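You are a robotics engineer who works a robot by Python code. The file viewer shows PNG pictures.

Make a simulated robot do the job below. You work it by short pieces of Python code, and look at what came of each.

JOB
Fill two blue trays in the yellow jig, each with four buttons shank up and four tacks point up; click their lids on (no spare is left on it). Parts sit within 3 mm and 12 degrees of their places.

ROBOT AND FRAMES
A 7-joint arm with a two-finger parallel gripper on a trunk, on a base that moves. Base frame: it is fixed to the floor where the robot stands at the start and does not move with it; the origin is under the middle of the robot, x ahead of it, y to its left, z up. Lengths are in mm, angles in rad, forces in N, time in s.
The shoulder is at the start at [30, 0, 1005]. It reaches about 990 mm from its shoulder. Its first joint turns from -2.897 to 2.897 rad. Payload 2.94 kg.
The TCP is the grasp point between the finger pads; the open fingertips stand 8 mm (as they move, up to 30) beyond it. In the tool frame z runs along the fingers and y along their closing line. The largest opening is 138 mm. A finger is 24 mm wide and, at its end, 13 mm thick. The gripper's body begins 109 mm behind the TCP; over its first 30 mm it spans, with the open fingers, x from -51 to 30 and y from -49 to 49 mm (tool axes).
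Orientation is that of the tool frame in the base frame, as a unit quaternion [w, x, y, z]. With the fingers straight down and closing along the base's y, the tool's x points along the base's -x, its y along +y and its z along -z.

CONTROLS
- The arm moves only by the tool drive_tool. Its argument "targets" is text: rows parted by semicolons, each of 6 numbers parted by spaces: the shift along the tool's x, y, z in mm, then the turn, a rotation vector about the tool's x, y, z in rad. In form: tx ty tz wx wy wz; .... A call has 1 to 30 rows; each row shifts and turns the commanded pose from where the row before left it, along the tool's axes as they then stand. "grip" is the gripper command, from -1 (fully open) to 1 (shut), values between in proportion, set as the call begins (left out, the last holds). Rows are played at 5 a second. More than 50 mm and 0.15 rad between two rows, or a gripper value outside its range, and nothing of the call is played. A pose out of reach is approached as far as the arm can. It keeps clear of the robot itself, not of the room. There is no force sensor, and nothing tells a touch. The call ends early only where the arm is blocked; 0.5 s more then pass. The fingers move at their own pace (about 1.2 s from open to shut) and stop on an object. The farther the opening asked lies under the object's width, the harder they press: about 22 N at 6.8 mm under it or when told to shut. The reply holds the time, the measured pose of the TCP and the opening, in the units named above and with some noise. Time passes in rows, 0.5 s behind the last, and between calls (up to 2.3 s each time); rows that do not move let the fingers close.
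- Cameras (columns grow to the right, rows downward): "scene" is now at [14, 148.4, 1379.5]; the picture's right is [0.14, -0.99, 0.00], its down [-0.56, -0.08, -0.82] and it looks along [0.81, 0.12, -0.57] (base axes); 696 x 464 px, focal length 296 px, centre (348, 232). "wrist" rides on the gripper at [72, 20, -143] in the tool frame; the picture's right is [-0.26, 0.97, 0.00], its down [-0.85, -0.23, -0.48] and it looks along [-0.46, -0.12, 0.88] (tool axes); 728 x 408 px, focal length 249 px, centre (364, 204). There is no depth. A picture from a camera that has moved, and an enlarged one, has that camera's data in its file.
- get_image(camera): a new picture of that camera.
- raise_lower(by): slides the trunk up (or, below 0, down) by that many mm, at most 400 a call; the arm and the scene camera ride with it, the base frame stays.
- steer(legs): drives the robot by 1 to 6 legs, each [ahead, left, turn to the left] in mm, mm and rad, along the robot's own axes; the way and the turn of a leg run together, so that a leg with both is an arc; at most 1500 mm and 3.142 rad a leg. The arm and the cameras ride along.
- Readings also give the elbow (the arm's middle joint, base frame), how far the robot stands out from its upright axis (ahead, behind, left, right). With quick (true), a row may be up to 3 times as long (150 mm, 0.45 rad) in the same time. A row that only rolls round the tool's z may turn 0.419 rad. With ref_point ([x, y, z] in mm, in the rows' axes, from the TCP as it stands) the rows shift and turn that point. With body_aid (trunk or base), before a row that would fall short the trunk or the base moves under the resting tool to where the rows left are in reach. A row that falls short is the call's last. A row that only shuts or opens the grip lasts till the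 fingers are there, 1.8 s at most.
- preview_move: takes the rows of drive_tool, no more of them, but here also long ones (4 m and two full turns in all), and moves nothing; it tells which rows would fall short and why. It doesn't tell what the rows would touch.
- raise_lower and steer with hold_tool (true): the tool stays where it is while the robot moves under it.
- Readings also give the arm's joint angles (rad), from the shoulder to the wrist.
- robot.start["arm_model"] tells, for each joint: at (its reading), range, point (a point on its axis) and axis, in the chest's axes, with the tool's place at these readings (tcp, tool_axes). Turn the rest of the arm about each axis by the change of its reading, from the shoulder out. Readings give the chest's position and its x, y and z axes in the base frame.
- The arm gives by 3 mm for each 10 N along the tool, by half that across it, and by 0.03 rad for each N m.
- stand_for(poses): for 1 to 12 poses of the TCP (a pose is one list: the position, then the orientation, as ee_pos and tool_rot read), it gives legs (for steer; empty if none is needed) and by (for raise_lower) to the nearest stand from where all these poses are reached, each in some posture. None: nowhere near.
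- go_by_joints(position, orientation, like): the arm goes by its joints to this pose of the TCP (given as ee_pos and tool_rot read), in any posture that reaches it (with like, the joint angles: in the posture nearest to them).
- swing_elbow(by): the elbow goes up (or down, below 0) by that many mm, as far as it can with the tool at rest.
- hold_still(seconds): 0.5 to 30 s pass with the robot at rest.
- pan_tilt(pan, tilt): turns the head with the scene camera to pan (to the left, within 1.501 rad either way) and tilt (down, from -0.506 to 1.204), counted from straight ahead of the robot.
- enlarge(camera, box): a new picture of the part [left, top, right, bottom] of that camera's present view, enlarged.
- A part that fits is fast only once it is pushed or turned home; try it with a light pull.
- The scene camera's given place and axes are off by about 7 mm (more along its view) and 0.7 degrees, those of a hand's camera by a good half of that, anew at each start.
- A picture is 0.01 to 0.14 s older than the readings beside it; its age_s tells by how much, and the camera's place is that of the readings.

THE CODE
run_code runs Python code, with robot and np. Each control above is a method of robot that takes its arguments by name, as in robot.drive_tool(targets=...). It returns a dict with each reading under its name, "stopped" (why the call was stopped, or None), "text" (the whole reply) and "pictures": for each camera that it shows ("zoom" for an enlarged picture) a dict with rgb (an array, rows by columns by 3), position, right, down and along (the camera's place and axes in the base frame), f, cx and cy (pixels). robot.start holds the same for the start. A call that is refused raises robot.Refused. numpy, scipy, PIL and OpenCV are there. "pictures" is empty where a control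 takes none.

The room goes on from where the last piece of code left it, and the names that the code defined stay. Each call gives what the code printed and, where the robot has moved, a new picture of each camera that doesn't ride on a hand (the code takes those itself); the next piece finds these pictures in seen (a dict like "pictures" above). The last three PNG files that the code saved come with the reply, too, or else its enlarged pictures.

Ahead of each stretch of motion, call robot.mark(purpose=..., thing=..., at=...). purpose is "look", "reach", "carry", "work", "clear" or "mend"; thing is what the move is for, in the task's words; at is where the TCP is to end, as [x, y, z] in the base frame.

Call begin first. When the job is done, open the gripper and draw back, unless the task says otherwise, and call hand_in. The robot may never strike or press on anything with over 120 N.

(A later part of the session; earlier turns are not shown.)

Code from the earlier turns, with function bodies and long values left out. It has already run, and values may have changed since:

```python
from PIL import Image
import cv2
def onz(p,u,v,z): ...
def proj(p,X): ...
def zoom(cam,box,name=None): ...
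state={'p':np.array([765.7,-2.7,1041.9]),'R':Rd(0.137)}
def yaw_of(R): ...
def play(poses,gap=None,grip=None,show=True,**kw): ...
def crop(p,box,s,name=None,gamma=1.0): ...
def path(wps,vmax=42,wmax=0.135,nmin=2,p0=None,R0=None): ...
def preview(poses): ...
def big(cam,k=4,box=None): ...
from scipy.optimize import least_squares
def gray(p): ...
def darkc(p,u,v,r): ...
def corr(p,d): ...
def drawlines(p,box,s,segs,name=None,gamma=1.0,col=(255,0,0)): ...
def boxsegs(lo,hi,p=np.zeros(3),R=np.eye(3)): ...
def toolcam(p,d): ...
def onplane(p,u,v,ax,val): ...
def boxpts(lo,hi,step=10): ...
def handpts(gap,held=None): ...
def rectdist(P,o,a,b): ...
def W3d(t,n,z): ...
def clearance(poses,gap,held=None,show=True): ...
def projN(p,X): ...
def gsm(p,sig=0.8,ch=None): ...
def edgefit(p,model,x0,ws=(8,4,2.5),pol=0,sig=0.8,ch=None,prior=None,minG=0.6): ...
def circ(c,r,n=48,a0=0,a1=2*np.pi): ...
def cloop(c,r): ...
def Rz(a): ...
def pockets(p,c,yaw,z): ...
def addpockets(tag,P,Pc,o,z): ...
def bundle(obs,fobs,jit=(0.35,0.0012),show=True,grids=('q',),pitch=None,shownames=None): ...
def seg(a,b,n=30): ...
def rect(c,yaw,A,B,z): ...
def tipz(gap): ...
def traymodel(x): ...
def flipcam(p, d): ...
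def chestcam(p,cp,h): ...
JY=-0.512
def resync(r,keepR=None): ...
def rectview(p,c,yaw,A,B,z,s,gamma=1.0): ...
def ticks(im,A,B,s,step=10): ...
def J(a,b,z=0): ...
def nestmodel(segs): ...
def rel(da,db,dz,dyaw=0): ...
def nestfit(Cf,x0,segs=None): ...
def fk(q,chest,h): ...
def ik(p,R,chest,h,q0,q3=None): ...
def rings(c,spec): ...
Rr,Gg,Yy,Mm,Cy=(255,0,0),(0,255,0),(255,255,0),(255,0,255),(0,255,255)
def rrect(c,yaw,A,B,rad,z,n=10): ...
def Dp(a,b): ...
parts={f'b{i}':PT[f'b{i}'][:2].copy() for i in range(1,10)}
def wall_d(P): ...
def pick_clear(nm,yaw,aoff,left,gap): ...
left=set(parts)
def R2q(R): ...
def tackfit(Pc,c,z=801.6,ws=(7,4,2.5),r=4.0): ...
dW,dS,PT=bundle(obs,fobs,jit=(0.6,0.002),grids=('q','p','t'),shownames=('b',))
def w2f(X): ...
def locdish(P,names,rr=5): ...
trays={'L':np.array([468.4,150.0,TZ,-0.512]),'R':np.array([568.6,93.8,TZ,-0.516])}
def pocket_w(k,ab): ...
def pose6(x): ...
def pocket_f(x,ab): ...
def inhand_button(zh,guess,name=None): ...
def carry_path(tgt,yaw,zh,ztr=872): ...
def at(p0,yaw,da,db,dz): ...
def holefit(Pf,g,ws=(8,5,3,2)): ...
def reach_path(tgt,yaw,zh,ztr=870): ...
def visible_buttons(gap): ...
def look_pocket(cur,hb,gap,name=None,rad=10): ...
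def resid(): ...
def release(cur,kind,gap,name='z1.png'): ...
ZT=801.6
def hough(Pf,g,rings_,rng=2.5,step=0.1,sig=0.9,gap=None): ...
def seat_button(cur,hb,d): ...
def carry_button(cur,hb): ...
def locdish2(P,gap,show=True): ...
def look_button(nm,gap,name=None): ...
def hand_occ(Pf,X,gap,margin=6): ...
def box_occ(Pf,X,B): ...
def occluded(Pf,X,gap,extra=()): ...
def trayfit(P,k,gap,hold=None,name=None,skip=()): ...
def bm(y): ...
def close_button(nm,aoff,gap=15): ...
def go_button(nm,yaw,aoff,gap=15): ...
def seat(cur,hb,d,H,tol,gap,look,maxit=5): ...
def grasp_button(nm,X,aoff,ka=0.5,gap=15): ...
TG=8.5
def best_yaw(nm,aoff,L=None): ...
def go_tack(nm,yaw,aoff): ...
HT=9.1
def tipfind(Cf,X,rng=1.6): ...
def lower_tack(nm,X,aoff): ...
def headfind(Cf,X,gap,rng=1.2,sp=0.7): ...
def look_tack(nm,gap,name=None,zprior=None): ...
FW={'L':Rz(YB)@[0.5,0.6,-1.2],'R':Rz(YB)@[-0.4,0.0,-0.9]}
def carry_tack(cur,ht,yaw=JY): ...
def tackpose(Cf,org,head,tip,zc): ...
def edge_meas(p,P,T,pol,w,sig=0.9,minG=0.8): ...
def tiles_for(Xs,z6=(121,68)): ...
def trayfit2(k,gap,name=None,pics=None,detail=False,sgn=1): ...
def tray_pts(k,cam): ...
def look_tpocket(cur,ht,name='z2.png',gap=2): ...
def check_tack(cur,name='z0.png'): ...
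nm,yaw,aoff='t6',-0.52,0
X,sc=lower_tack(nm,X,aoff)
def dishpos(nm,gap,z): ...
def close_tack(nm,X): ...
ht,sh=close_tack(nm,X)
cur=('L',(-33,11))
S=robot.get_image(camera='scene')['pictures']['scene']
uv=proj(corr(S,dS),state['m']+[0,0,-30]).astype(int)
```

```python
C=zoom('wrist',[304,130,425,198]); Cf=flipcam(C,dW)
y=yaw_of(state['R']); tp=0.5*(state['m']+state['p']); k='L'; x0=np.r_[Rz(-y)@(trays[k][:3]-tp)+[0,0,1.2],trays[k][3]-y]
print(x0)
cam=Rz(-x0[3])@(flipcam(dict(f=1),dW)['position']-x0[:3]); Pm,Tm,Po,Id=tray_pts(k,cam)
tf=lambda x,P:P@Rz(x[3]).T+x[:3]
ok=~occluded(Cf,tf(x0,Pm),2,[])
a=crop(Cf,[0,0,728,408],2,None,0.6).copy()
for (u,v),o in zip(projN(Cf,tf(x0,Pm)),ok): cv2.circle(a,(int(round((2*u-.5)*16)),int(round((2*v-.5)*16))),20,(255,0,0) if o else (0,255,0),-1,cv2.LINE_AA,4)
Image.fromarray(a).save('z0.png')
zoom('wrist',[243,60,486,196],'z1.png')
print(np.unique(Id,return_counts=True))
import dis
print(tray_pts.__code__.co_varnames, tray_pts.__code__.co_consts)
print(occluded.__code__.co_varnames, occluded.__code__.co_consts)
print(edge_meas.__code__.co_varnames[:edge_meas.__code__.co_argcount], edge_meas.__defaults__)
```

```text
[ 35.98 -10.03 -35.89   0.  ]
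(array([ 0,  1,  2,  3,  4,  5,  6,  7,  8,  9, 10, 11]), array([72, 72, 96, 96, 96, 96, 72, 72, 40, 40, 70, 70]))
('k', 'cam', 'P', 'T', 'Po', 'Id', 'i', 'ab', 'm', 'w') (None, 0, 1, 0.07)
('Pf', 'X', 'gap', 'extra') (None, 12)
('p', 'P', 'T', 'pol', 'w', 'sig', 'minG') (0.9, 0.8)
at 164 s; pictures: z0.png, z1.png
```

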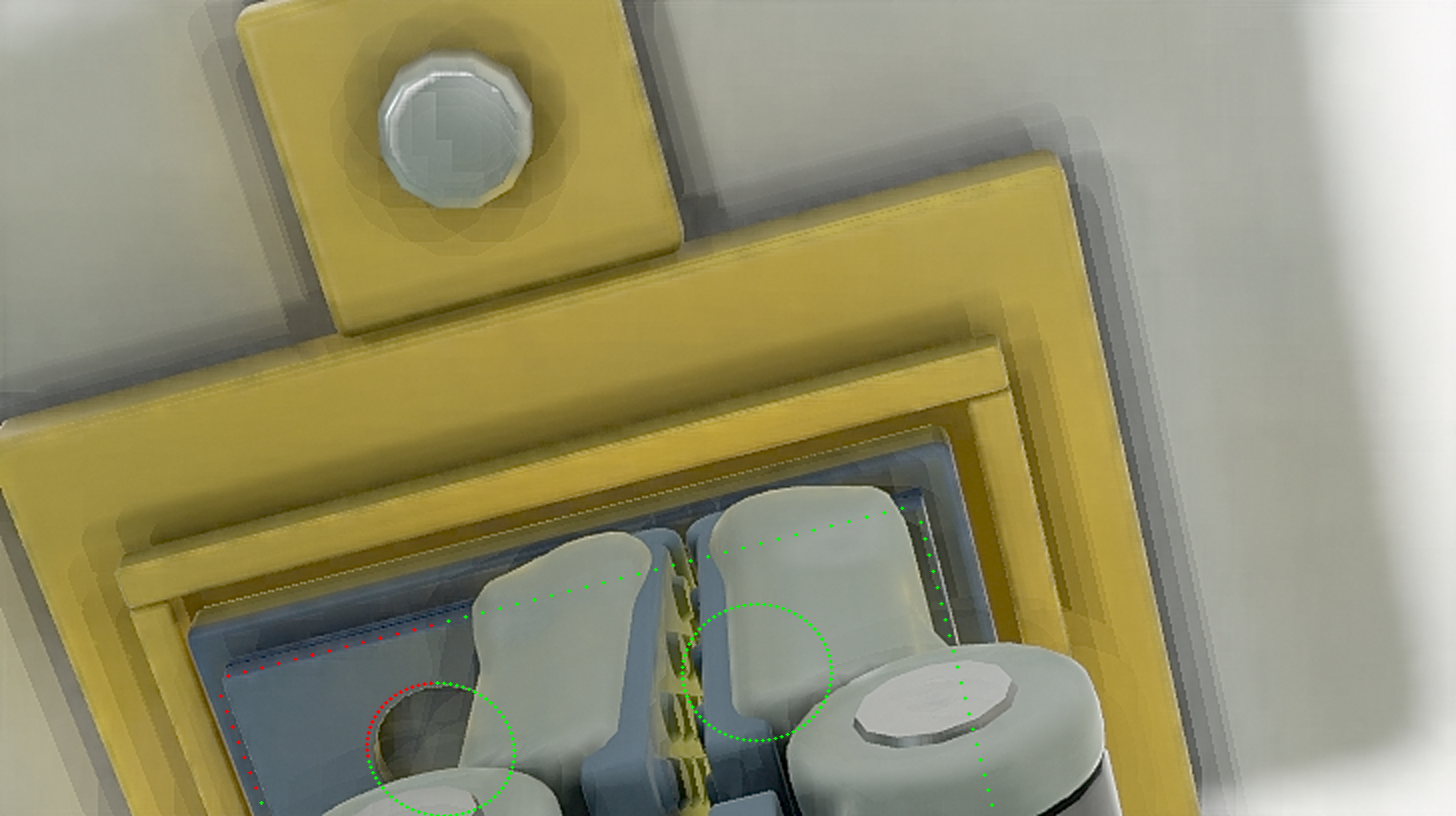

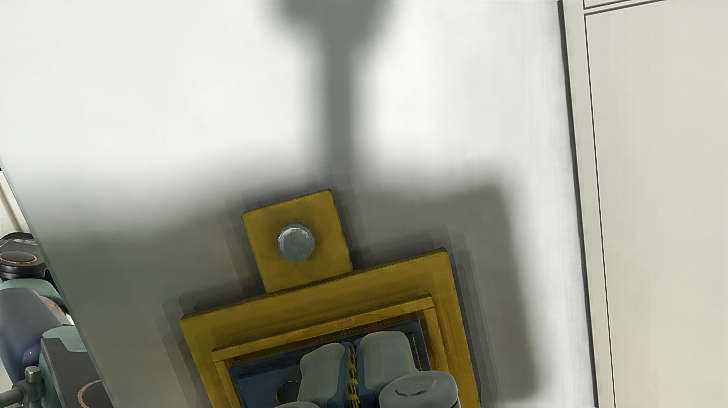

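```python
FPOLY=np.array([(475,590),(520,558),(600,533),(665,528),(690,530),(720,515),(760,490),(820,485),(890,495),(925,620),(950,645),(1000,640),(1060,655),(1100,700),(1105,750),(1125,816),(1300,1400),(100,1400),(320,816),(370,785),(460,768),(478,680)],float)
Cf0=Cf
def to_dir(p,uv):
    uv=np.atleast_2d(uv); return p['along'][None]+((uv[:,0]-p['cx'])/p['f'])[:,None]*p['right'][None]+((uv[:,1]-p['cy'])/p['f'])[:,None]*p['down'][None]
FDIR=to_dir(Cf0,FPOLY/2)
def fmask(p,P,margin):
    poly=projN(p,p['position']+100*FDIR).astype(np.float32)
    return np.array([cv2.pointPolygonTest(poly,(float(u),float(v)),True)>-margin for u,v in projN(p,P)])
def endpts(k):
    cam=np.array([-100,30,180.]); Pm,Tm,Po,Id=tray_pts(k,cam)
    return Pm,Tm,Po,Id
for i in range(12):
    s=Id==i; print(i,Pm[s].mean(0),Pm[s].min(0),Pm[s].max(0),np.unique(Po[s]))
Image.fromarray(np.vstack([np.hstack([crop(Cf,[80,280,260,408],4,None,0.55),crop(Cf,[400,200,580,328],4,None,0.55)])])).save('z0.png')
```

```text
0 [-33. -11.   0.] [-37.95 -15.95   0.  ] [-28.05  -6.05   0.  ] [1]
1 [-33.  11.   0.] [-37.95   6.05   0.  ] [-28.05  15.95   0.  ] [1]
2 [-11. -11.   0.] [-20.94 -20.94   0.  ] [-1.06 -1.06  0.  ] [1]
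3 [-11.  11.   0.] [-20.94   1.06   0.  ] [-1.06 20.94  0.  ] [1]
4 [ 11. -11.   0.] [  1.06 -20.94   0.  ] [20.94 -1.06  0.  ] [1]
5 [11. 11.  0.] [1.06 1.06 0.  ] [20.94 20.94  0.  ] [1]
6 [ 33. -11.   0.] [ 28.05 -15.95   0.  ] [37.95 -6.05  0.  ] [1]
7 [33. 11.  0.] [28.05  6.05  0.  ] [37.95 15.95  0.  ] [1]
8 [-41.85  -0.     0.  ] [-41.85 -23.01   0.  ] [-41.85  23.01   0.  ] [1]
9 [41.85  0.    0.  ] [ 41.85 -23.01   0.  ] [41.85 23.01  0.  ] [1]
10 [ 0.   23.97  0.  ] [-40.59  23.97   0.  ] [40.59 23.97  0.  ] [1]
11 [ -0.   -23.97   0.  ] [-40.59 -23.97   0.  ] [ 40.59 -23.97   0.  ] [1]
at 164 s; pictures: z0.png
```

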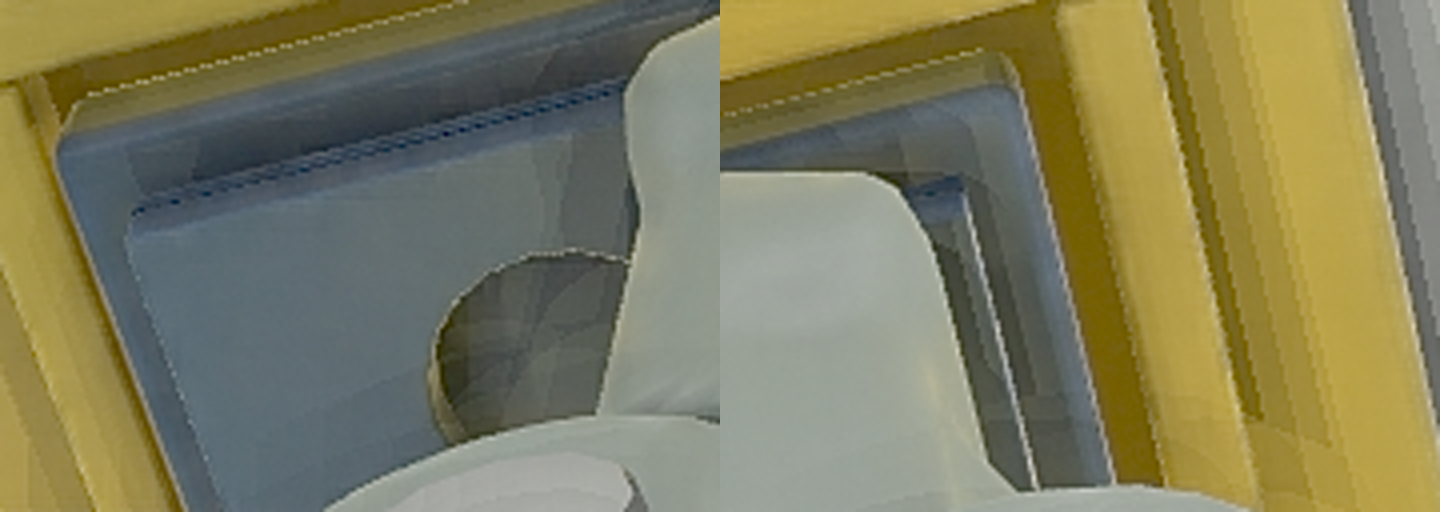

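```python
L_=lambda P:np.array(P,float)/4+[80,280]
R_=lambda P:(np.array(P,float)-[720,0])/4+[400,200]
arc=L_([(630,263),(600,256),(570,250),(530,254),(490,270),(455,298),(436,330),(428,365),(430,400),(440,435)])
le=L_([(127,248),(150,315),(185,410),(215,490)])
ne=L_([(135,239),(300,197),(450,158),(620,118)])
re=R_([(969,225),(999,350),(1032,488)])
def back(p,x,uv,h=0):
    P=np.array([onz(p,u,v,x[2]+h) for u,v in uv]); return (P-x[:3])@Rz(x[3])
def resm(x):
    A=back(Cf,x,arc); r=[np.hypot(A[:,0]+33,A[:,1]+11)-4.95]
    r+=[back(Cf,x,le)[:,1]+23.97, (back(Cf,x,ne)[:,0]+41.85)*0.5, back(Cf,x,re)[:,1]-23.97]
    return np.r_[np.concatenate(r)/0.08,(x[2]-x0[2])/1.0,(x[3]-x0[3])/0.005]
s=least_squares(resm,x0); xm=s.x; print(xm,np.round(s.fun*0.08,2),np.sqrt(np.diag(np.linalg.inv(s.jac.T@s.jac))))
print('pocket-part',pocket_f(np.r_[xm,0,0],cur[1])-ht)
segs=rect(xm[:3],xm[3],83.7,47.94,xm[2],Rr) if False else None
a=crop(Cf,[0,0,728,408],2,None,0.6).copy()
for (u,v) in projN(Cf,tf(xm,Pm)): cv2.circle(a,(int(round((2*u-.5)*16)),int(round((2*v-.5)*16))),14,(255,0,0),-1,cv2.LINE_AA,4)
Image.fromarray(a).save('z0.png')
```

```text
[ 36.34  -9.83 -36.09  -0.  ] [-0.01 -0.09  0.01  0.02  0.01  0.03  0.   -0.03 -0.04  0.04  0.07  0.   -0.02 -0.02  0.01 -0.02 -0.05 -0.03  0.03  0.   -0.03 -0.02 -0.05] [0.11 0.15 0.22 0.  ]
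pocket-part [ 1.3   1.48 -2.81]
at 164 s; pictures: z0.png
```

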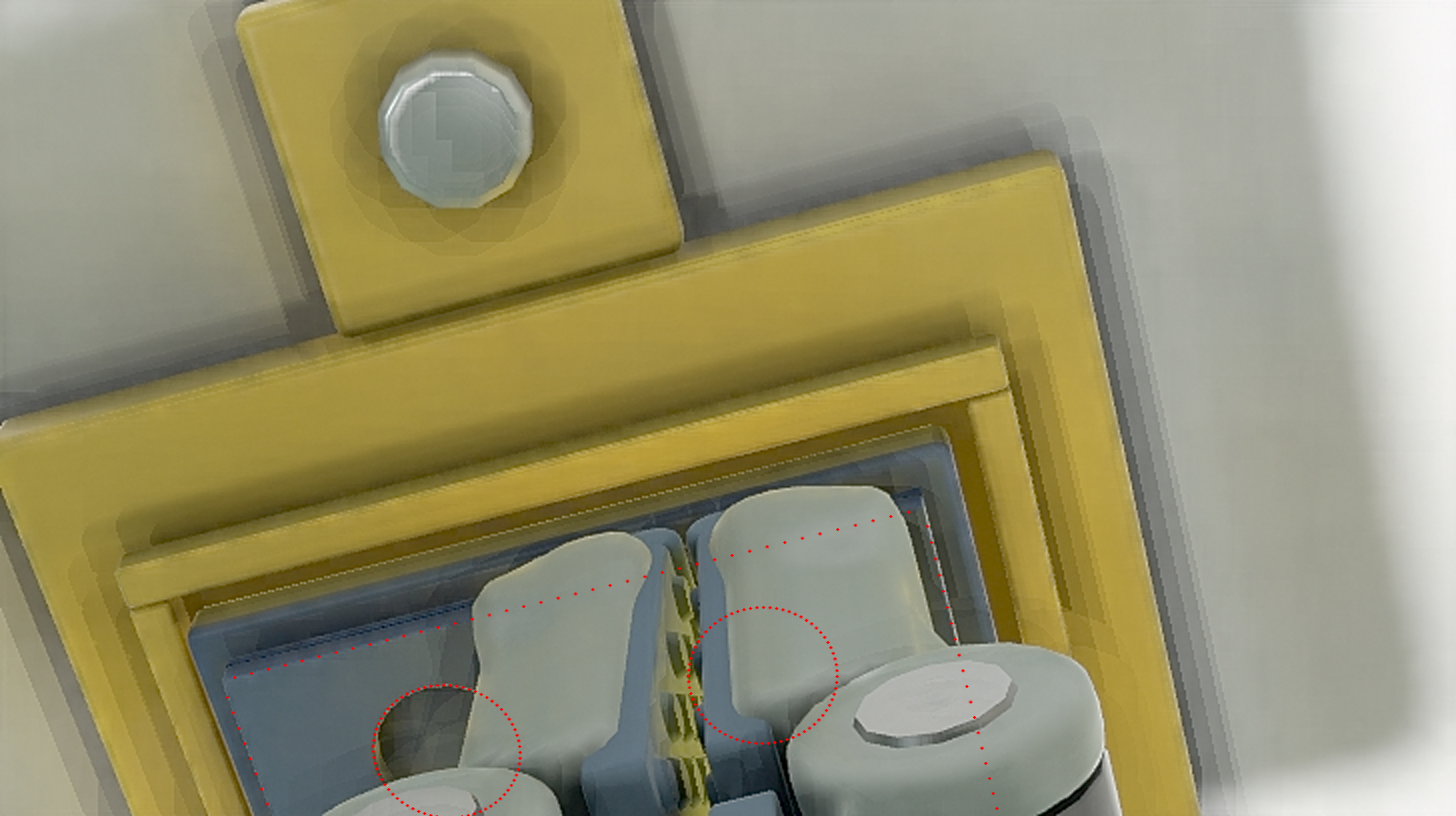

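```python
from scipy.ndimage import map_coordinates, gaussian_filter1d
def yel(p):
    a=p['rgb'].astype(float); return ((a[...,0]+a[...,1])/2-a[...,2])/(a.sum(2)/3+10)
def ymeas(p,Y,P,N,w):
    # P points, N outward normals (3D); returns uv of the yellow->grey step
    uv=projN(p,P); n=projN(p,P+0.2*N)-uv
    T=np.c_[-N[:,1],N[:,0],0*N[:,0]]; t=projN(p,P+0.2*T)-uv; t/=np.linalg.norm(t,axis=1)[:,None]
    n=n-(n*t).sum(1)[:,None]*t; n/=np.linalg.norm(n,axis=1)[:,None]
    ss=np.arange(-w-4,w+4.01,0.25); V=0
    for o in(-1.5,0,1.5):
        Q=uv[:,None]+ss[None,:,None]*n[:,None]+o*t[:,None]; V=V+map_coordinates(Y,[Q[...,1]-.5,Q[...,0]-.5],order=1,mode='nearest')/3
    Gd=-gaussian_filter1d(V,4,axis=1,order=1)*4; Gd[:,:16]=0; Gd[:,-16:]=0; i=Gd.argmax(1); r=np.arange(len(P))
    g0,g1,g2=Gd[r,np.maximum(i-1,0)],Gd[r,i],Gd[r,np.minimum(i+1,len(ss)-1)]
    sft=ss[i]+0.25*0.5*(g0-g2)/np.minimum(g0-2*g1+g2,-1e-9)
    ok=(g1>0.04)&(np.abs(sft)<w-0.3)&(uv[:,0]>8)&(uv[:,0]<720)&(uv[:,1]>8)&(uv[:,1]<400)
    return uv+sft[:,None]*n,n,ok
refs=[flipcam(zoom('wrist',b),dW) for b in ([290,130,411,198],[304,100,425,168])]
# rough corners
print(back(Cf,xm,np.array([(3,425),(1058,160),(1200,810),(90,700)])/2,-8.5))
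print(back(Cf,xm,np.array([(0,420),(330,335),(690,240),(1055,150)])/2,-14))
print(back(Cf,xm,np.array([(240,15),(340,332),(682,240),(625,0)])/2,-10))
Image.fromarray(np.vstack([p['rgb'] for p in refs])).save('z0.png')
```

```text
[[-59.94 -34.37  -8.5 ]
 [-59.43  37.35  -8.5 ]
 [-11.26  37.68  -8.5 ]
 [-39.48 -35.84  -8.5 ]]
[[-58.81 -36.28 -14.  ]
 [-58.78 -12.47 -14.  ]
 [-58.89  12.79 -14.  ]
 [-58.59  37.52 -14.  ]]
[[-81.11 -10.54 -10.  ]
 [-59.9  -10.91 -10.  ]
 [-60.12  12.62 -10.  ]
 [-75.83  13.16 -10.  ]]
at 164 s; pictures: z0.png
```

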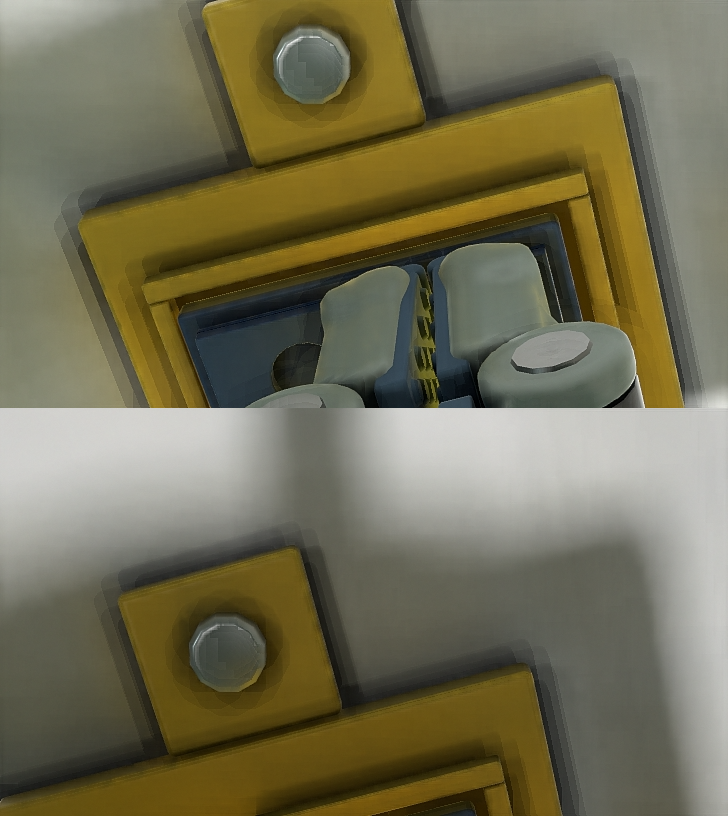

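```python
def lin(p0,p1,n,z,N):
    P=np.c_[np.linspace(p0,p1,n),np.full(n,z)]; return P,np.tile(np.r_[N,0.],(n,1))
JL=[lin((-57,-35.8),(-28,-35.8),30,-8.5,(0,-1)),lin((-57,37.5),(-22,37.5),36,-8.5,(0,1)),
    lin((-58.8,-33),(-58.8,-15),18,-14,(-1,0)),lin((-58.8,16),(-58.8,35),18,-14,(-1,0)),
    lin((-80,-10.9),(-62,-10.9),18,-10,(0,-1)),lin((-80,13),(-62,13),18,-10,(0,1)),
    lin((-82,-9),(-82,11),18,-14,(-1,0))]
JL2=[]
for P,N in JL:
    pts=[]
    for p in refs:
        uv,n,ok=ymeas(p,yel(p),tf(xm,P),N@Rz(xm[3]).T,10)
        if ok.any(): pts.append(back(p,xm,uv[ok],P[0,2]))
    Q=np.vstack(pts); ax=int(abs(N[0,1])>0.5); o=1-ax
    c=least_squares(lambda c:c[0]+c[1]*(Q[:,o]-P[:,o].mean())-Q[:,ax],[P[0,ax],0],loss='cauchy',f_scale=0.08)
    P2=P.copy(); P2[:,ax]=c.x[0]+c.x[1]*(P[:,o]-P[:,o].mean()); JL2.append((P2,N))
    print(len(Q),np.round(c.x,4).tolist(),'mad %.3f'%np.median(np.abs(c.fun)))
JP=np.vstack([a for a,b in JL2]); JN=np.vstack([b for a,b in JL2])
def jigfit(name=None,gap=2):
    k='L'; y=yaw_of(state['R']); tp=0.5*(state['m']+state['p']); x0=np.r_[Rz(-y)@(trays[k][:3]-tp)+[0,0,1.2],trays[k][3]-y]
    pics=[flipcam(zoom('wrist',b),dW) for b in tiles_for(tf(x0,JP))]; Ys=[yel(p) for p in pics]; x=x0.copy()
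    for w in(20,10,5,3):
        M=[]
        for p,Y in zip(pics,Ys):
            uv,n,ok=ymeas(p,Y,tf(x,JP),JN@Rz(x[3]).T,w); ok&=~(fmask(p,tf(x,JP),8) if gap<3 else occluded(p,tf(x,JP),gap,[])); M.append((p,uv,n,ok))
        res=lambda x:np.concatenate([((projN(p,tf(x,JP))-uv)*n).sum(1)[ok] for p,uv,n,ok in M])
        s=least_squares(res,x,loss='cauchy',f_scale=max(0.7,w/5)); x=s.x
    print('jig',x[:3],round(x[3],4),'n',len(s.fun),'med %.2f'%np.median(np.abs(s.fun)),'prior',x0[:3])
    if name:
        ims=[]
        for p in pics:
            a=crop(p,[0,0,728,408],1,None,0.6).copy()
            for u,v in np.vstack([projN(p,tf(x,Pm))[::2],projN(p,tf(x,JP))]): cv2.circle(a,(int(round((u-.5)*16)),int(round((v-.5)*16))),12,(255,0,0),-1,cv2.LINE_AA,4)
            ims.append(a)
        while len(ims)%2: ims.append(0*ims[0])
        Image.fromarray(np.vstack([np.hstack(ims[i:i+2]) for i in range(0,len(ims),2)])).save(name)
    return np.r_[x,0,0]
x=jigfit('z0.png'); print(xm, pocket_f(x,cur[1])-ht)
```

```text
26 [-36.0685, 0.0028] mad 0.034
54 [37.4737, 0.0007] mad 0.006
36 [-58.7739, -0.0025] mad 0.011
36 [-58.8579, -0.0019] mad 0.007
36 [-11.0416, 0.0137] mad 0.063
31 [12.6768, 0.0034] mad 0.008
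12 [-80.8426, 0.0003] mad 0.013
jig [ 36.34  -9.83 -36.07] -0.0034 n 262 med 0.09 prior [ 35.98 -10.03 -35.89]
[ 36.34  -9.83 -36.09  -0.  ] [ 1.3   1.48 -2.79]
at 164 s; pictures: z0.png
```

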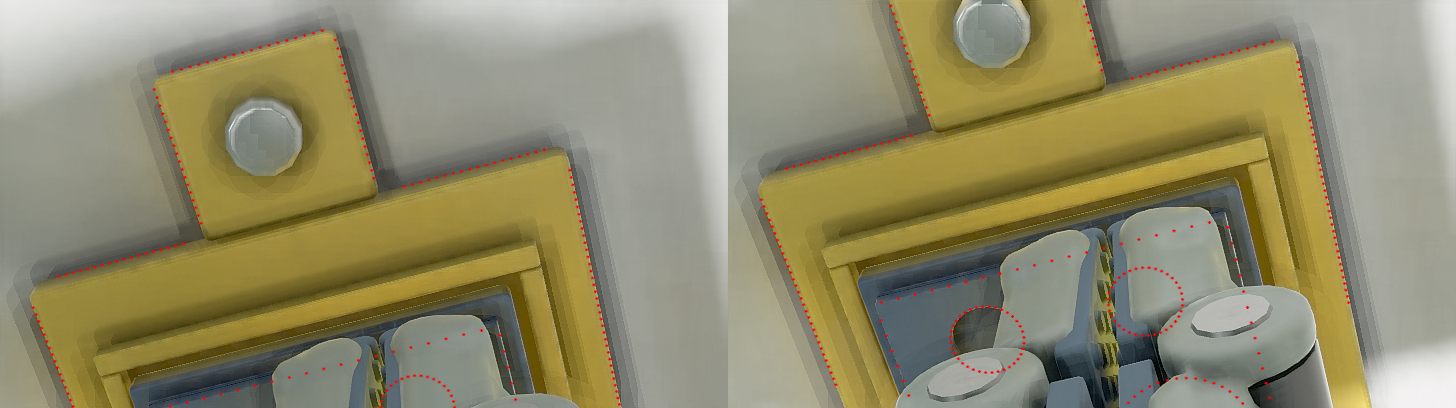

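```python
def dpk(): 
    if cur[0]=='L' and cur[1][0]<0: x=jigfit()
    else: x=trayfit2(cur[0],2)
    d=pocket_f(x,cur[1])-ht; print('pocket - part',d,'above rim %.2f'%(-d[2]-0.7),'resid',resid()); return d
play([rel(0.9,1.1,-1.1)]); d=dpk()
```

```text
t 164.9 pos [443.9, 176.7, 847.0] yaw -0.5157 tilt [0.0, 0.0] gap 1.2 q [-0.792, 0.279, -0.421, 2.346, 0.216, 0.552, 1.391] chest [262.9, -136.1, 1061.6]  
jig [ 34.81 -11.45 -34.82] -0.0031 n 260 med 0.11 prior [ 34.27 -11.4  -34.84]
pocket - part [-0.23 -0.14 -1.54] above rim 0.84 resid [-0.33 -0.25 -2.08]
at 165 s; pictures: scene, 559_zoom.png, 560_zoom.png
```

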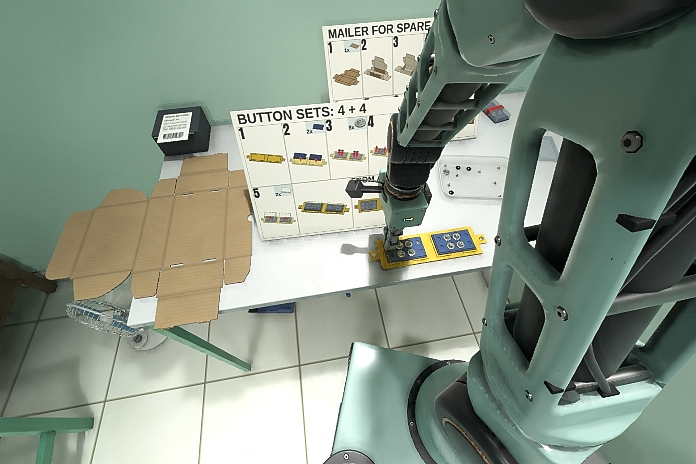

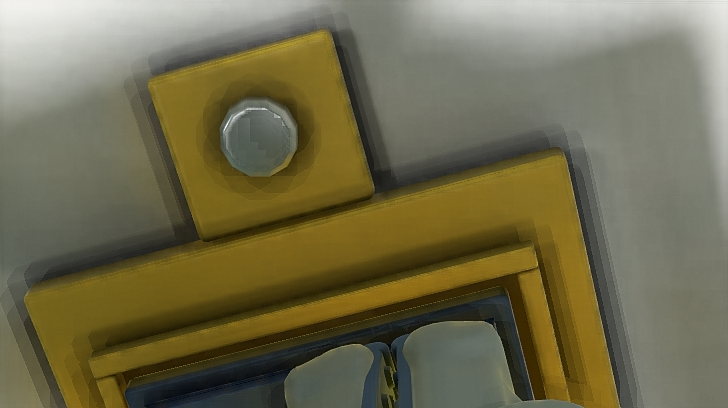

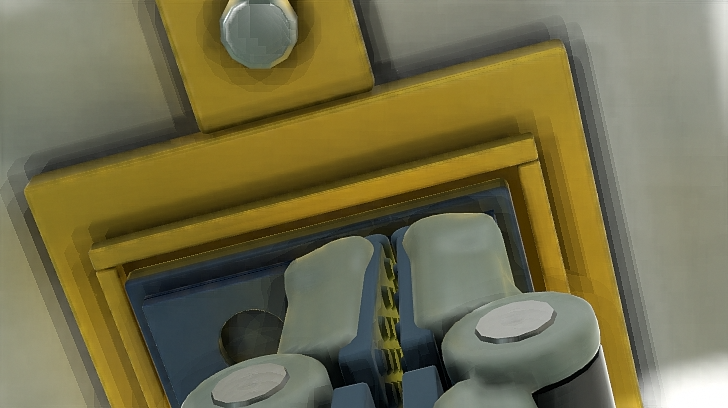

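```python
play([rel(0,0,-1.8)]); d=dpk()
```

```text
t 165.6 pos [441.9, 175.7, 846.3] yaw -0.5157 tilt [0.0, 0.0] gap 1.2 q [-0.792, 0.281, -0.419, 2.349, 0.22, 0.545, 1.389] chest [262.8, -136.3, 1061.6]  
jig [ 35.02 -10.75 -33.51] -0.0033 n 261 med 0.10 prior [ 34.9  -10.47 -33.59]
pocket - part [-0.02  0.56 -0.23] above rim -0.47 resid [-1.59 -2.1  -0.98]
at 166 s; pictures: scene, 563_zoom.png, 564_zoom.png
```

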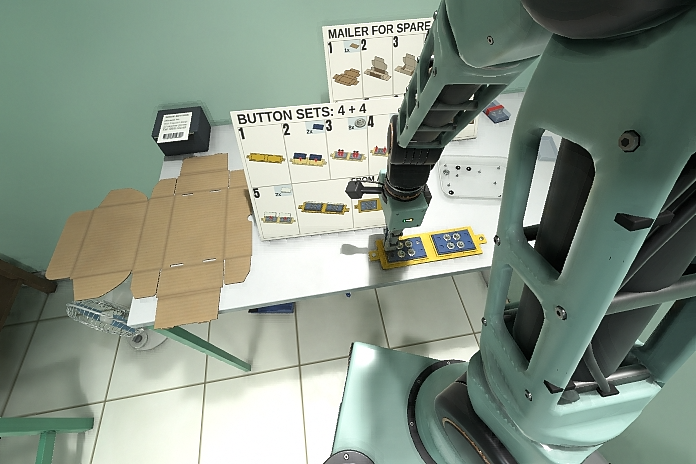

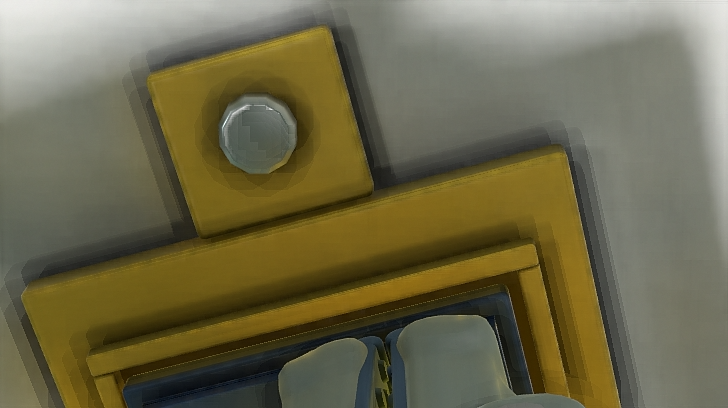

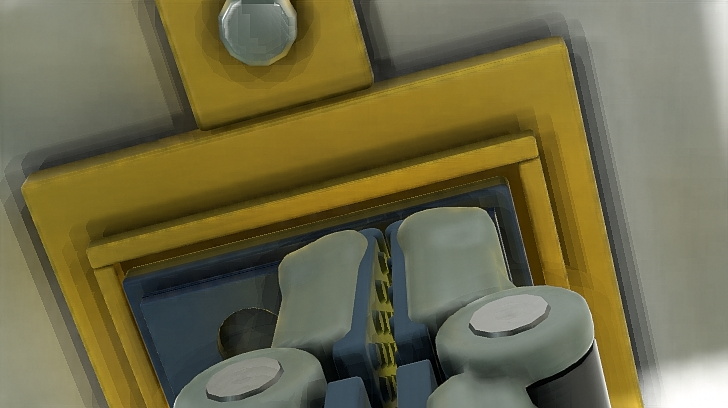

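```python
def check_tack2(x,name='z0.png'):
    pk=pocket_f(x,cur[1])
    C=zoom('wrist',[304,140,425,208]); Cf=flipcam(C,dW); Xh,sc=headfind(Cf,pk+[0,0,-1.3],TG,1.4,2)
    print('tack - pocket',Xh-pk,'score %.2f'%sc)
    uv=proj(Cf,pk).astype(int); box=[uv[0]-70,uv[1]-60,uv[0]+70,uv[1]+70]
    Image.fromarray(np.hstack([crop(Cf,box,5,None,0.7),drawlines(Cf,box,5,rings(Xh,[(3.95,Xh[2],Gg),(0.4,Xh[2]+HT,Rr)])+rings(pk,[(4.95,pk[2],Cy)]),gamma=0.7)])).save(name)
release(cur,'t',TG,None); check_tack2(jigfit(None,TG))
```

```text
t 166.1 pos [441.9, 175.8, 846.2] yaw -0.5157 tilt [0.0, 0.0] gap 8.0 q [-0.791, 0.281, -0.419, 2.349, 0.22, 0.545, 1.388] chest [262.8, -136.3, 1061.6]  
jig [ 35.01 -10.97 -33.34] -0.0034 n 253 med 0.12 prior [ 34.92 -10.52 -33.54]
tack - pocket [-0.4  -0.28 -1.3 ] score 0.96
at 166 s; pictures: scene, z0.png
```

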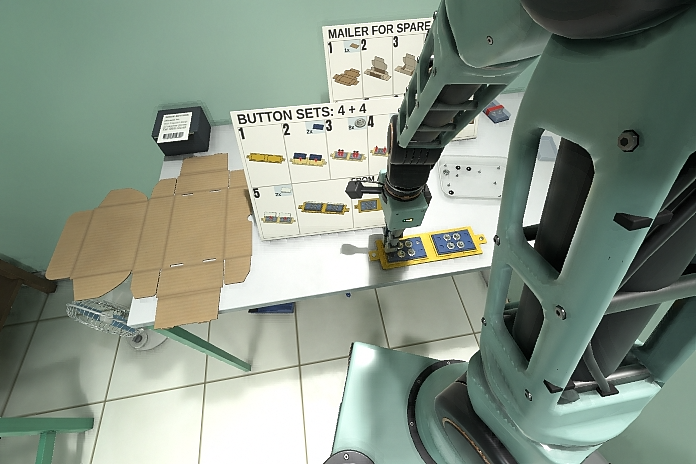

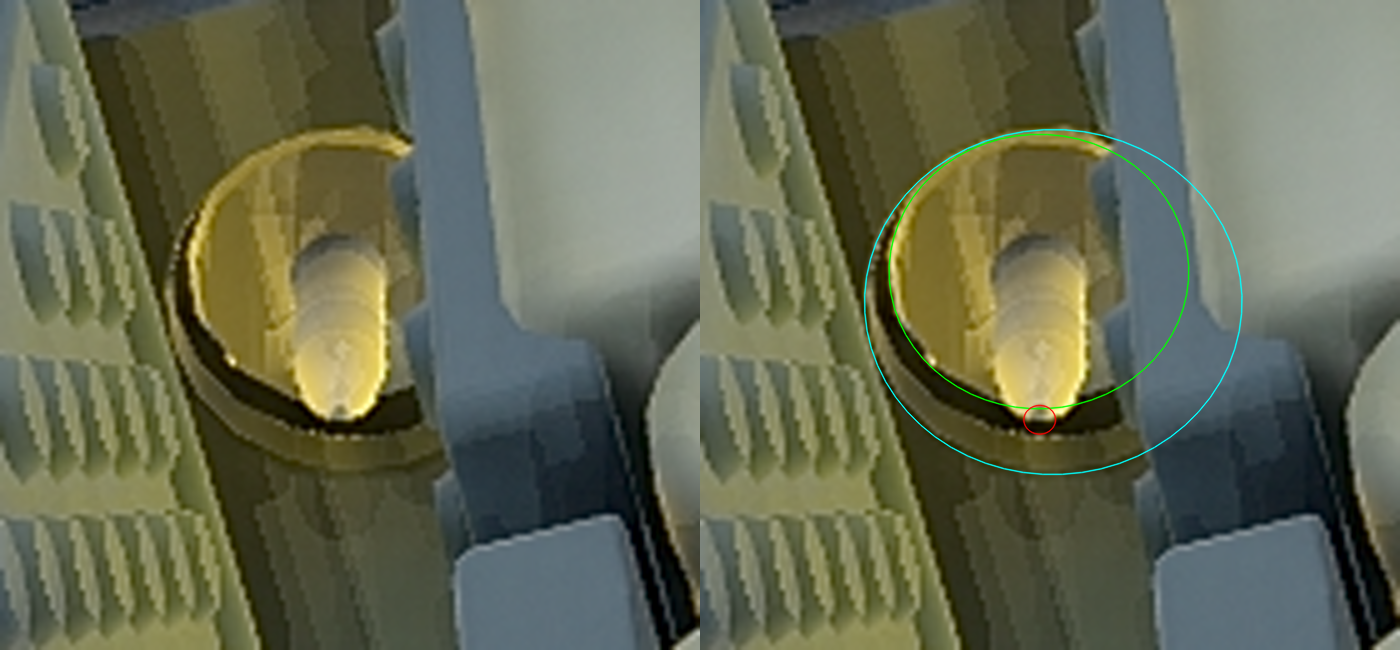

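```python
def lower_tack(nm,X,aoff,comp=(0.6,0.5)):
    dz=X[2]+32.1; da=0.7*(X[0]-aoff)+comp[0]; db=0.8*(X[1]+0.2)+comp[1]
    play([rel(da,db,dz*0.4),rel(da,db,dz*0.85),rel(da,db,dz)])
    return look_tack(nm,TG,'z1.png',zprior=-32.9)
nm,yaw,aoff='t7',-0.52,0
ps=go_tack(nm,yaw,aoff); play(ps)
X,sc=look_tack(nm,TG,'z0.png')
if sc>0.6 and abs(X[1])<3 and abs(X[0]-aoff)<3: X,sc=lower_tack(nm,X,aoff)
```

```text
clear (np.float64(25.675031791272055), 't9')
{'card1': (42, 0, [-16.0, 40.0, 5.0])}
12 rows: every row is in reach
t 168.9 pos [795.5, 141.8, 845.0] yaw -0.5220 tilt [0.0014, -0.0024] gap 8.0 q [-0.101, 0.805, -0.466, 1.464, 0.401, 0.967, 0.726] chest [262.8, -136.3, 1061.4]  
locdish [0.63 0.15 1.13] sdz 0.47 [-0.0004, 0.0001, 0.002] {'t5': [-0.6, 0.3], 't8': [0.2, 0.2], 't9': [0.3, -1.0]}
t7 at [ -0.07  -0.54 -42.77] score 0.82 pred [  0.33  -0.3  -42.77] true-cmd (tool) [-0.27 -0.08 -1.63] resid [-0.09 -0.38 -1.  ]
t 169.7 pos [795.7, 142.9, 834.4] yaw -0.5220 tilt [0.0039, -0.001] gap 8.0 q [-0.096, 0.82, -0.459, 1.47, 0.408, 0.944, 0.723] chest [262.8, -136.3, 1061.4]  
locdish [0.79 0.85 1.26] sdz 0.43 [-0.0004, 0.0002, 0.0019] {'t5': [-0.6, 0.2], 't8': [0.2, 0.3], 't9': [0.3, -1.0]}
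t7 at [  0.2   -0.53 -32.45] score 0.88 pred [  0.6   -0.29 -32.45] true-cmd (tool) [-1.09 -0.32 -1.28] resid [-1.02  0.45 -0.93]
at 170 s; pictures: scene, z0.png, z1.png
```

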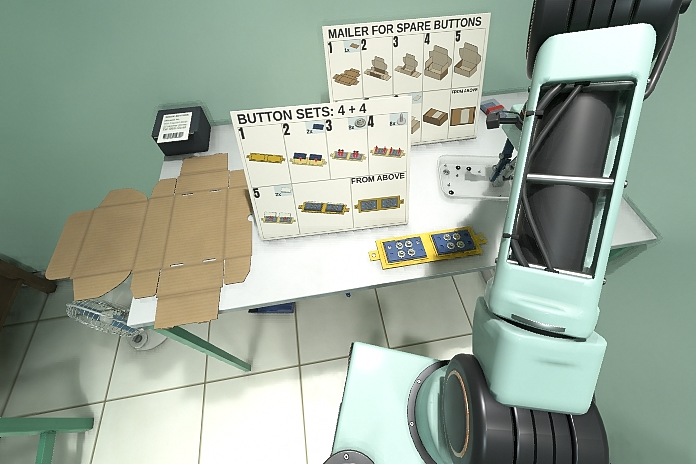

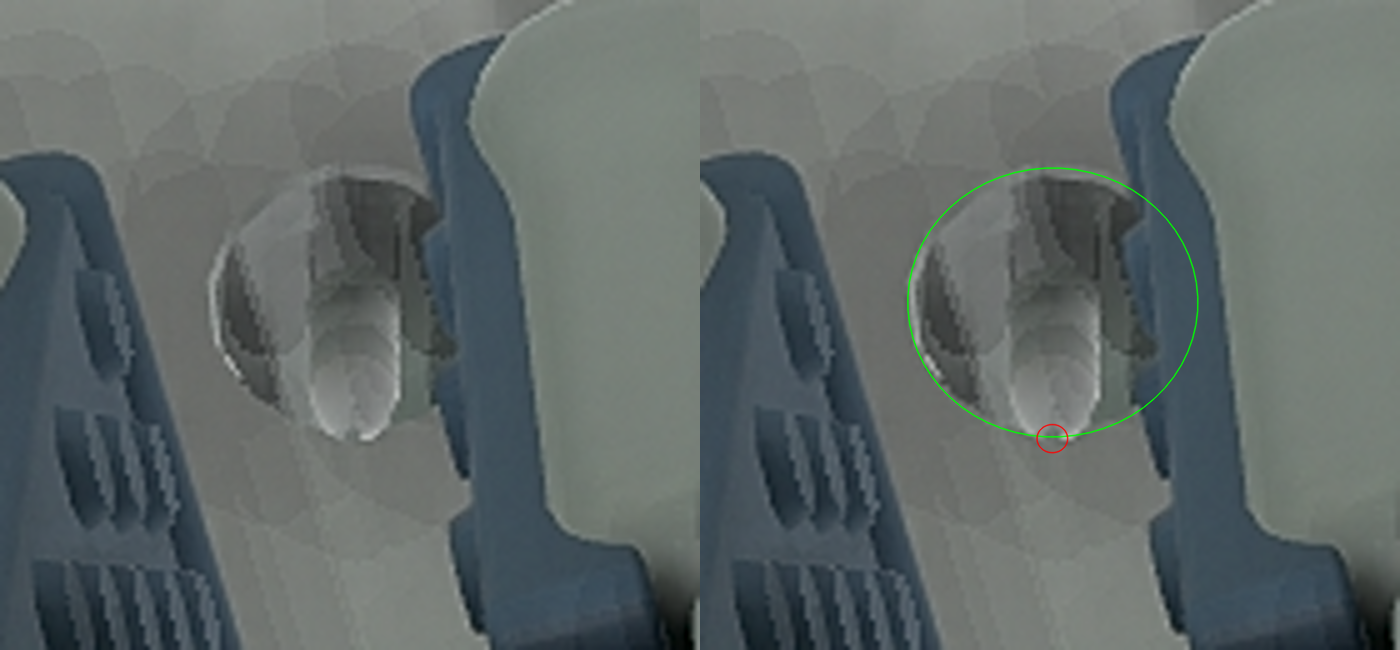

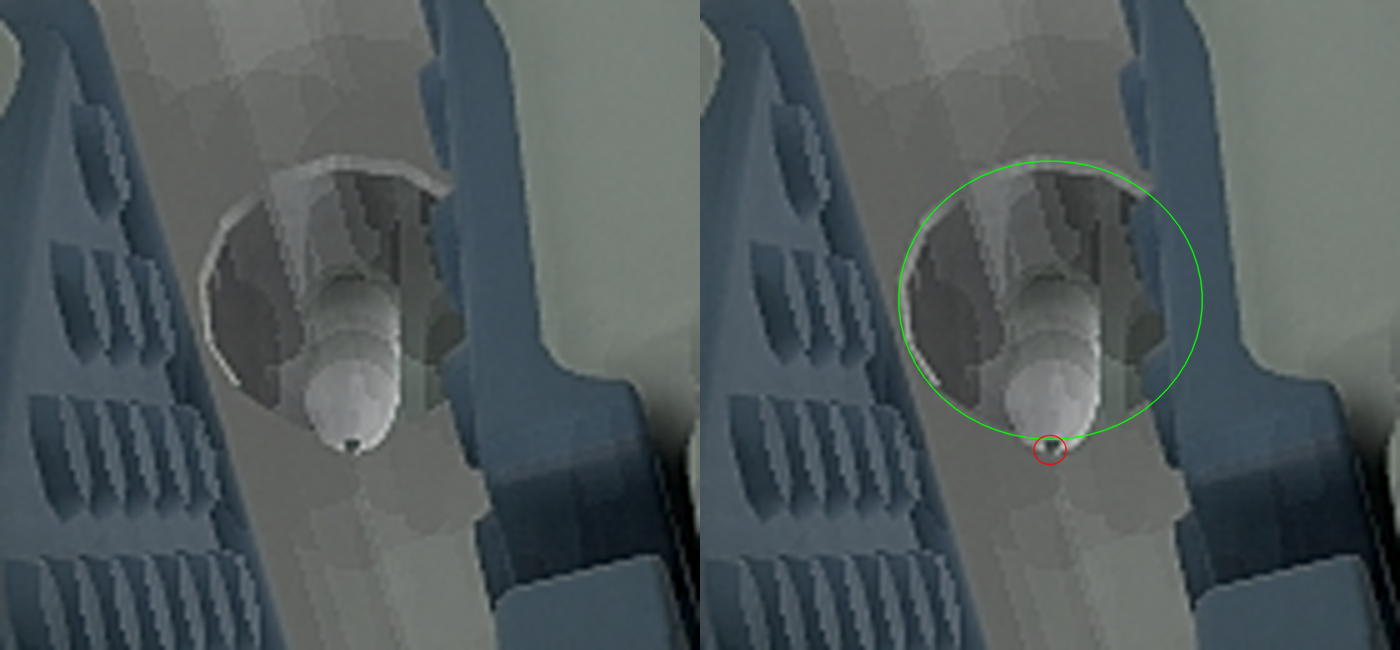

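```python
def carry_tack(cur,ht,yaw=JY,pre=(0,0),above=2.6):
    tgt=pocket_w(*cur)-Rz(yaw)@np.r_[ht[:2]-np.array(pre),0]-FW[cur[0]]
    zh=tgt[2]-ht[2]+0.7+above
    ps=carry_path(tgt,yaw,zh); cl=clearance(ps,2); t=preview(ps)
    assert 'every row' in t and min([v[0] for v in cl.values()]+[99])>15
    robot.mark(purpose='carry',thing='tack to the %s tray'%{'L':'left','R':'right'}[cur[0]],at=[float(tgt[0]),float(tgt[1]),843])
    play(ps)
ht,sh=close_tack(nm,X); ht[0]+=0.5*sh[0]-0.15
cur=('L',(-33,-11))
carry_tack(cur,ht,pre=(0.7,0.8),above=2.8)
x=jigfit('z0.png'); d=pocket_f(x,cur[1])-ht; print(d)
```

```text
locdish [0.79 0.86 1.27] sdz 0.44 [-0.0005, 0.0002, 0.002] {'t5': [-0.6, 0.2], 't8': [0.2, 0.3], 't9': [0.4, -0.9]}
t 170.5 pos [795.7, 142.7, 834.9] yaw -0.5220 tilt [0.0033, -0.003] gap 1.3 q [-0.096, 0.82, -0.459, 1.47, 0.408, 0.946, 0.723] chest [262.7, -136.3, 1061.4]  
locdish [0.82 1.02 1.15] sdz 0.43 [-0.0005, 0.0002, 0.0027] {'t5': [-0.5, 0.2], 't8': [0.1, 0.4], 't9': [0.3, -1.0]}
shift of dish in hand while closing [-0.18  0.29  0.  ]
{'card1': (54, 6, [16.0, 34.0, 3.0])}
12 rows: every row is in reach
t 173.2 pos [435.7, 157.4, 849.1] yaw -0.5157 tilt [-0.0014, 0.0024] gap 1.3 q [-0.813, 0.229, -0.445, 2.414, 0.197, 0.529, 1.396] chest [262.8, -136.2, 1061.4]  
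jig [ 32.34   9.99 -36.14] -0.0023 n 257 med 0.17 prior [ 32.16  10.17 -35.93]
[-0.65 -0.73 -3.69]
at 173 s; pictures: scene, z0.png
```

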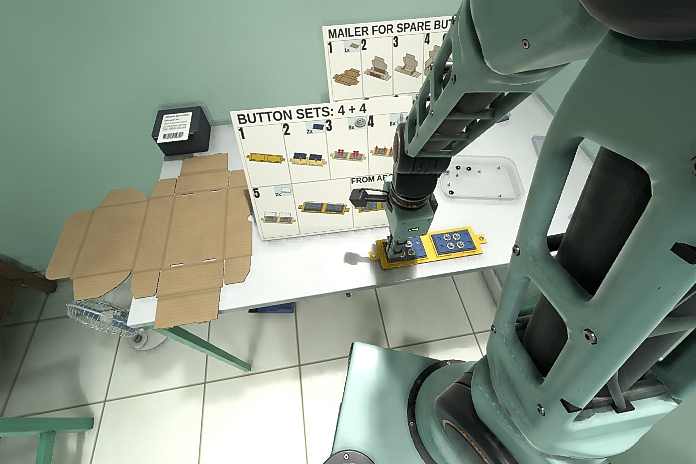

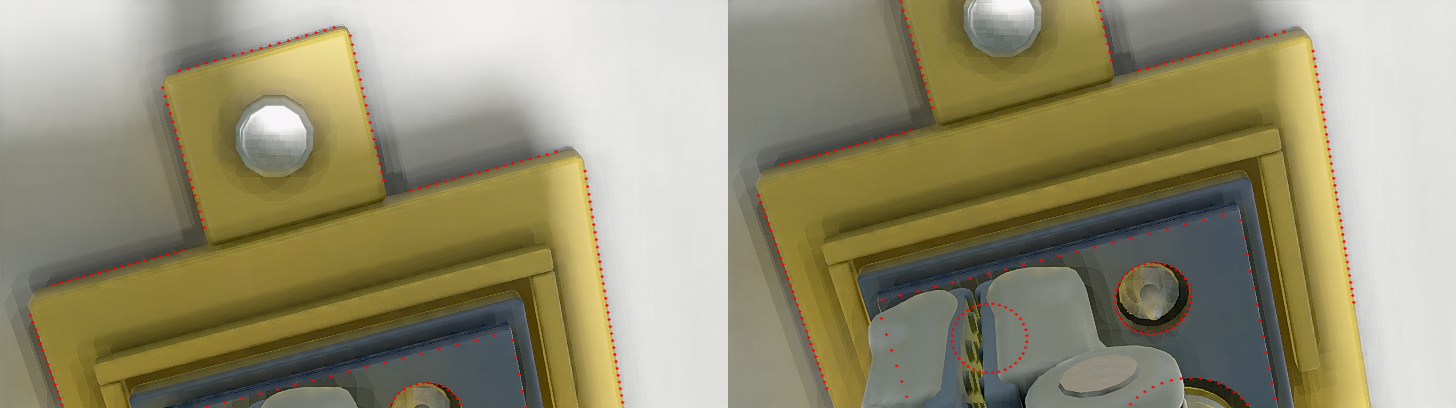

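```python
play([rel(-0.6,-0.55,-2.3)]); d=dpk()
```

```text
t 173.7 pos [433.4, 156.7, 845.1] yaw -0.5157 tilt [-0.0014, 0.0024] gap 1.3 q [-0.813, 0.236, -0.44, 2.417, 0.204, 0.518, 1.395] chest [262.8, -136.1, 1061.4]  
jig [ 33.62  10.87 -33.21] -0.0022 n 254 med 0.17 prior [ 33.29  11.32 -32.78]
pocket - part [ 0.63  0.14 -0.76] above rim 0.06 resid [-1.    0.02 -1.75]
at 174 s; pictures: scene, 589_zoom.png, 590_zoom.png
```

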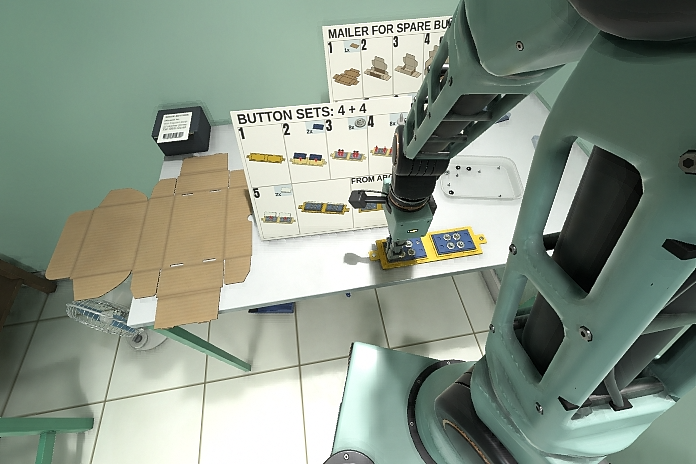

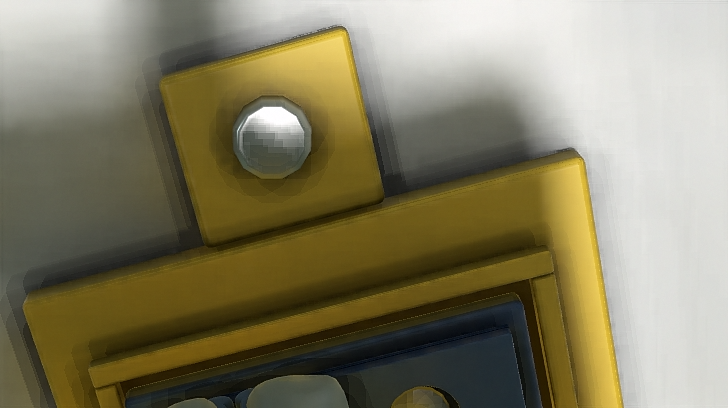

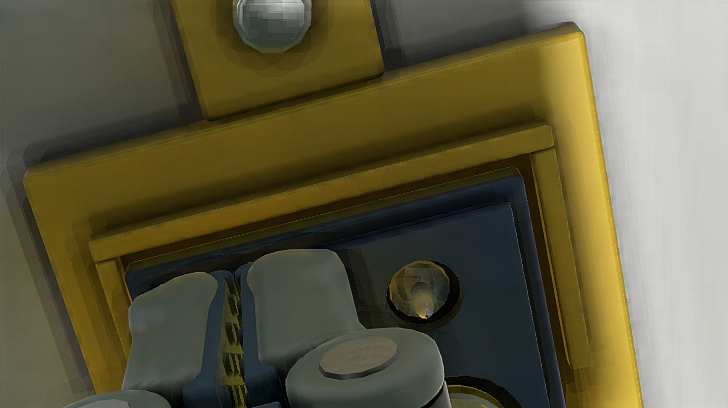

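```python
play([rel(0.3,0.05,-0.6)]); d=dpk()
```

```text
t 174.2 pos [434.5, 155.6, 845.5] yaw -0.5157 tilt [-0.0014, 0.0024] gap 1.3 q [-0.808, 0.236, -0.44, 2.416, 0.206, 0.52, 1.389] chest [262.9, -136.3, 1061.4]  
jig [ 32.32  10.12 -33.27] -0.0027 n 253 med 0.16 prior [ 32.39  11.5  -32.68]
pocket - part [-0.67 -0.6  -0.82] above rim 0.12 resid [ 0.2  -0.45 -0.75]
at 174 s; pictures: scene, 593_zoom.png, 594_zoom.png
```

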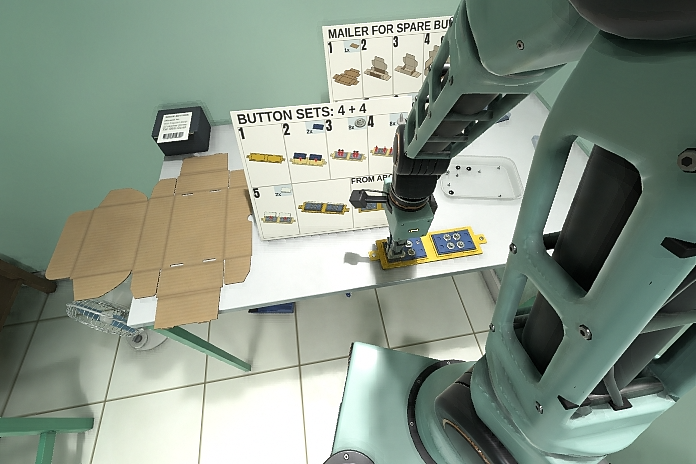

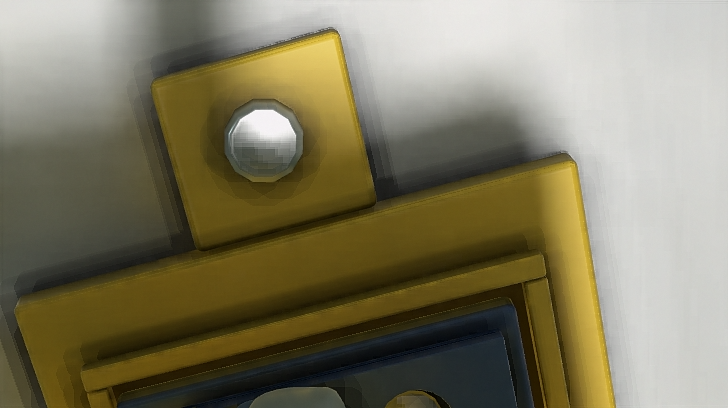

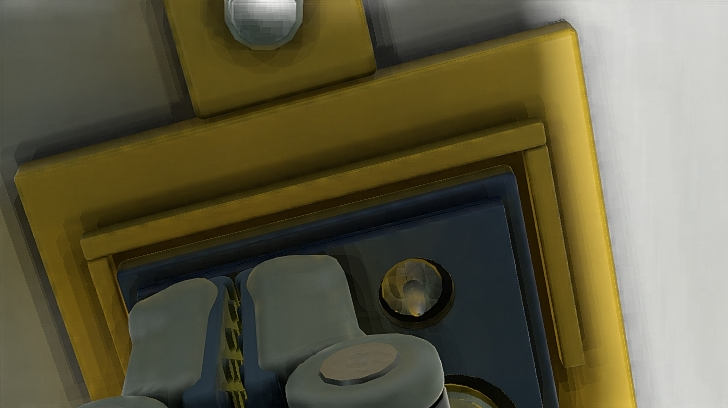

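```python
play([rel(-0.15,-0.2,-0.4)]); d=dpk()
```

```text
t 174.5 pos [434.5, 155.6, 845.5] yaw -0.5157 tilt [-0.0014, 0.0024] gap 1.3 q [-0.81, 0.236, -0.44, 2.416, 0.206, 0.518, 1.389] chest [262.8, -136.3, 1061.4]  
jig [ 32.3   10.06 -33.31] -0.0026 n 252 med 0.15 prior [ 32.47  11.6  -32.48]
pocket - part [-0.7  -0.65 -0.86] above rim 0.16 resid [ 0.35 -0.25 -0.35]
at 175 s; pictures: scene, 597_zoom.png, 598_zoom.png
```

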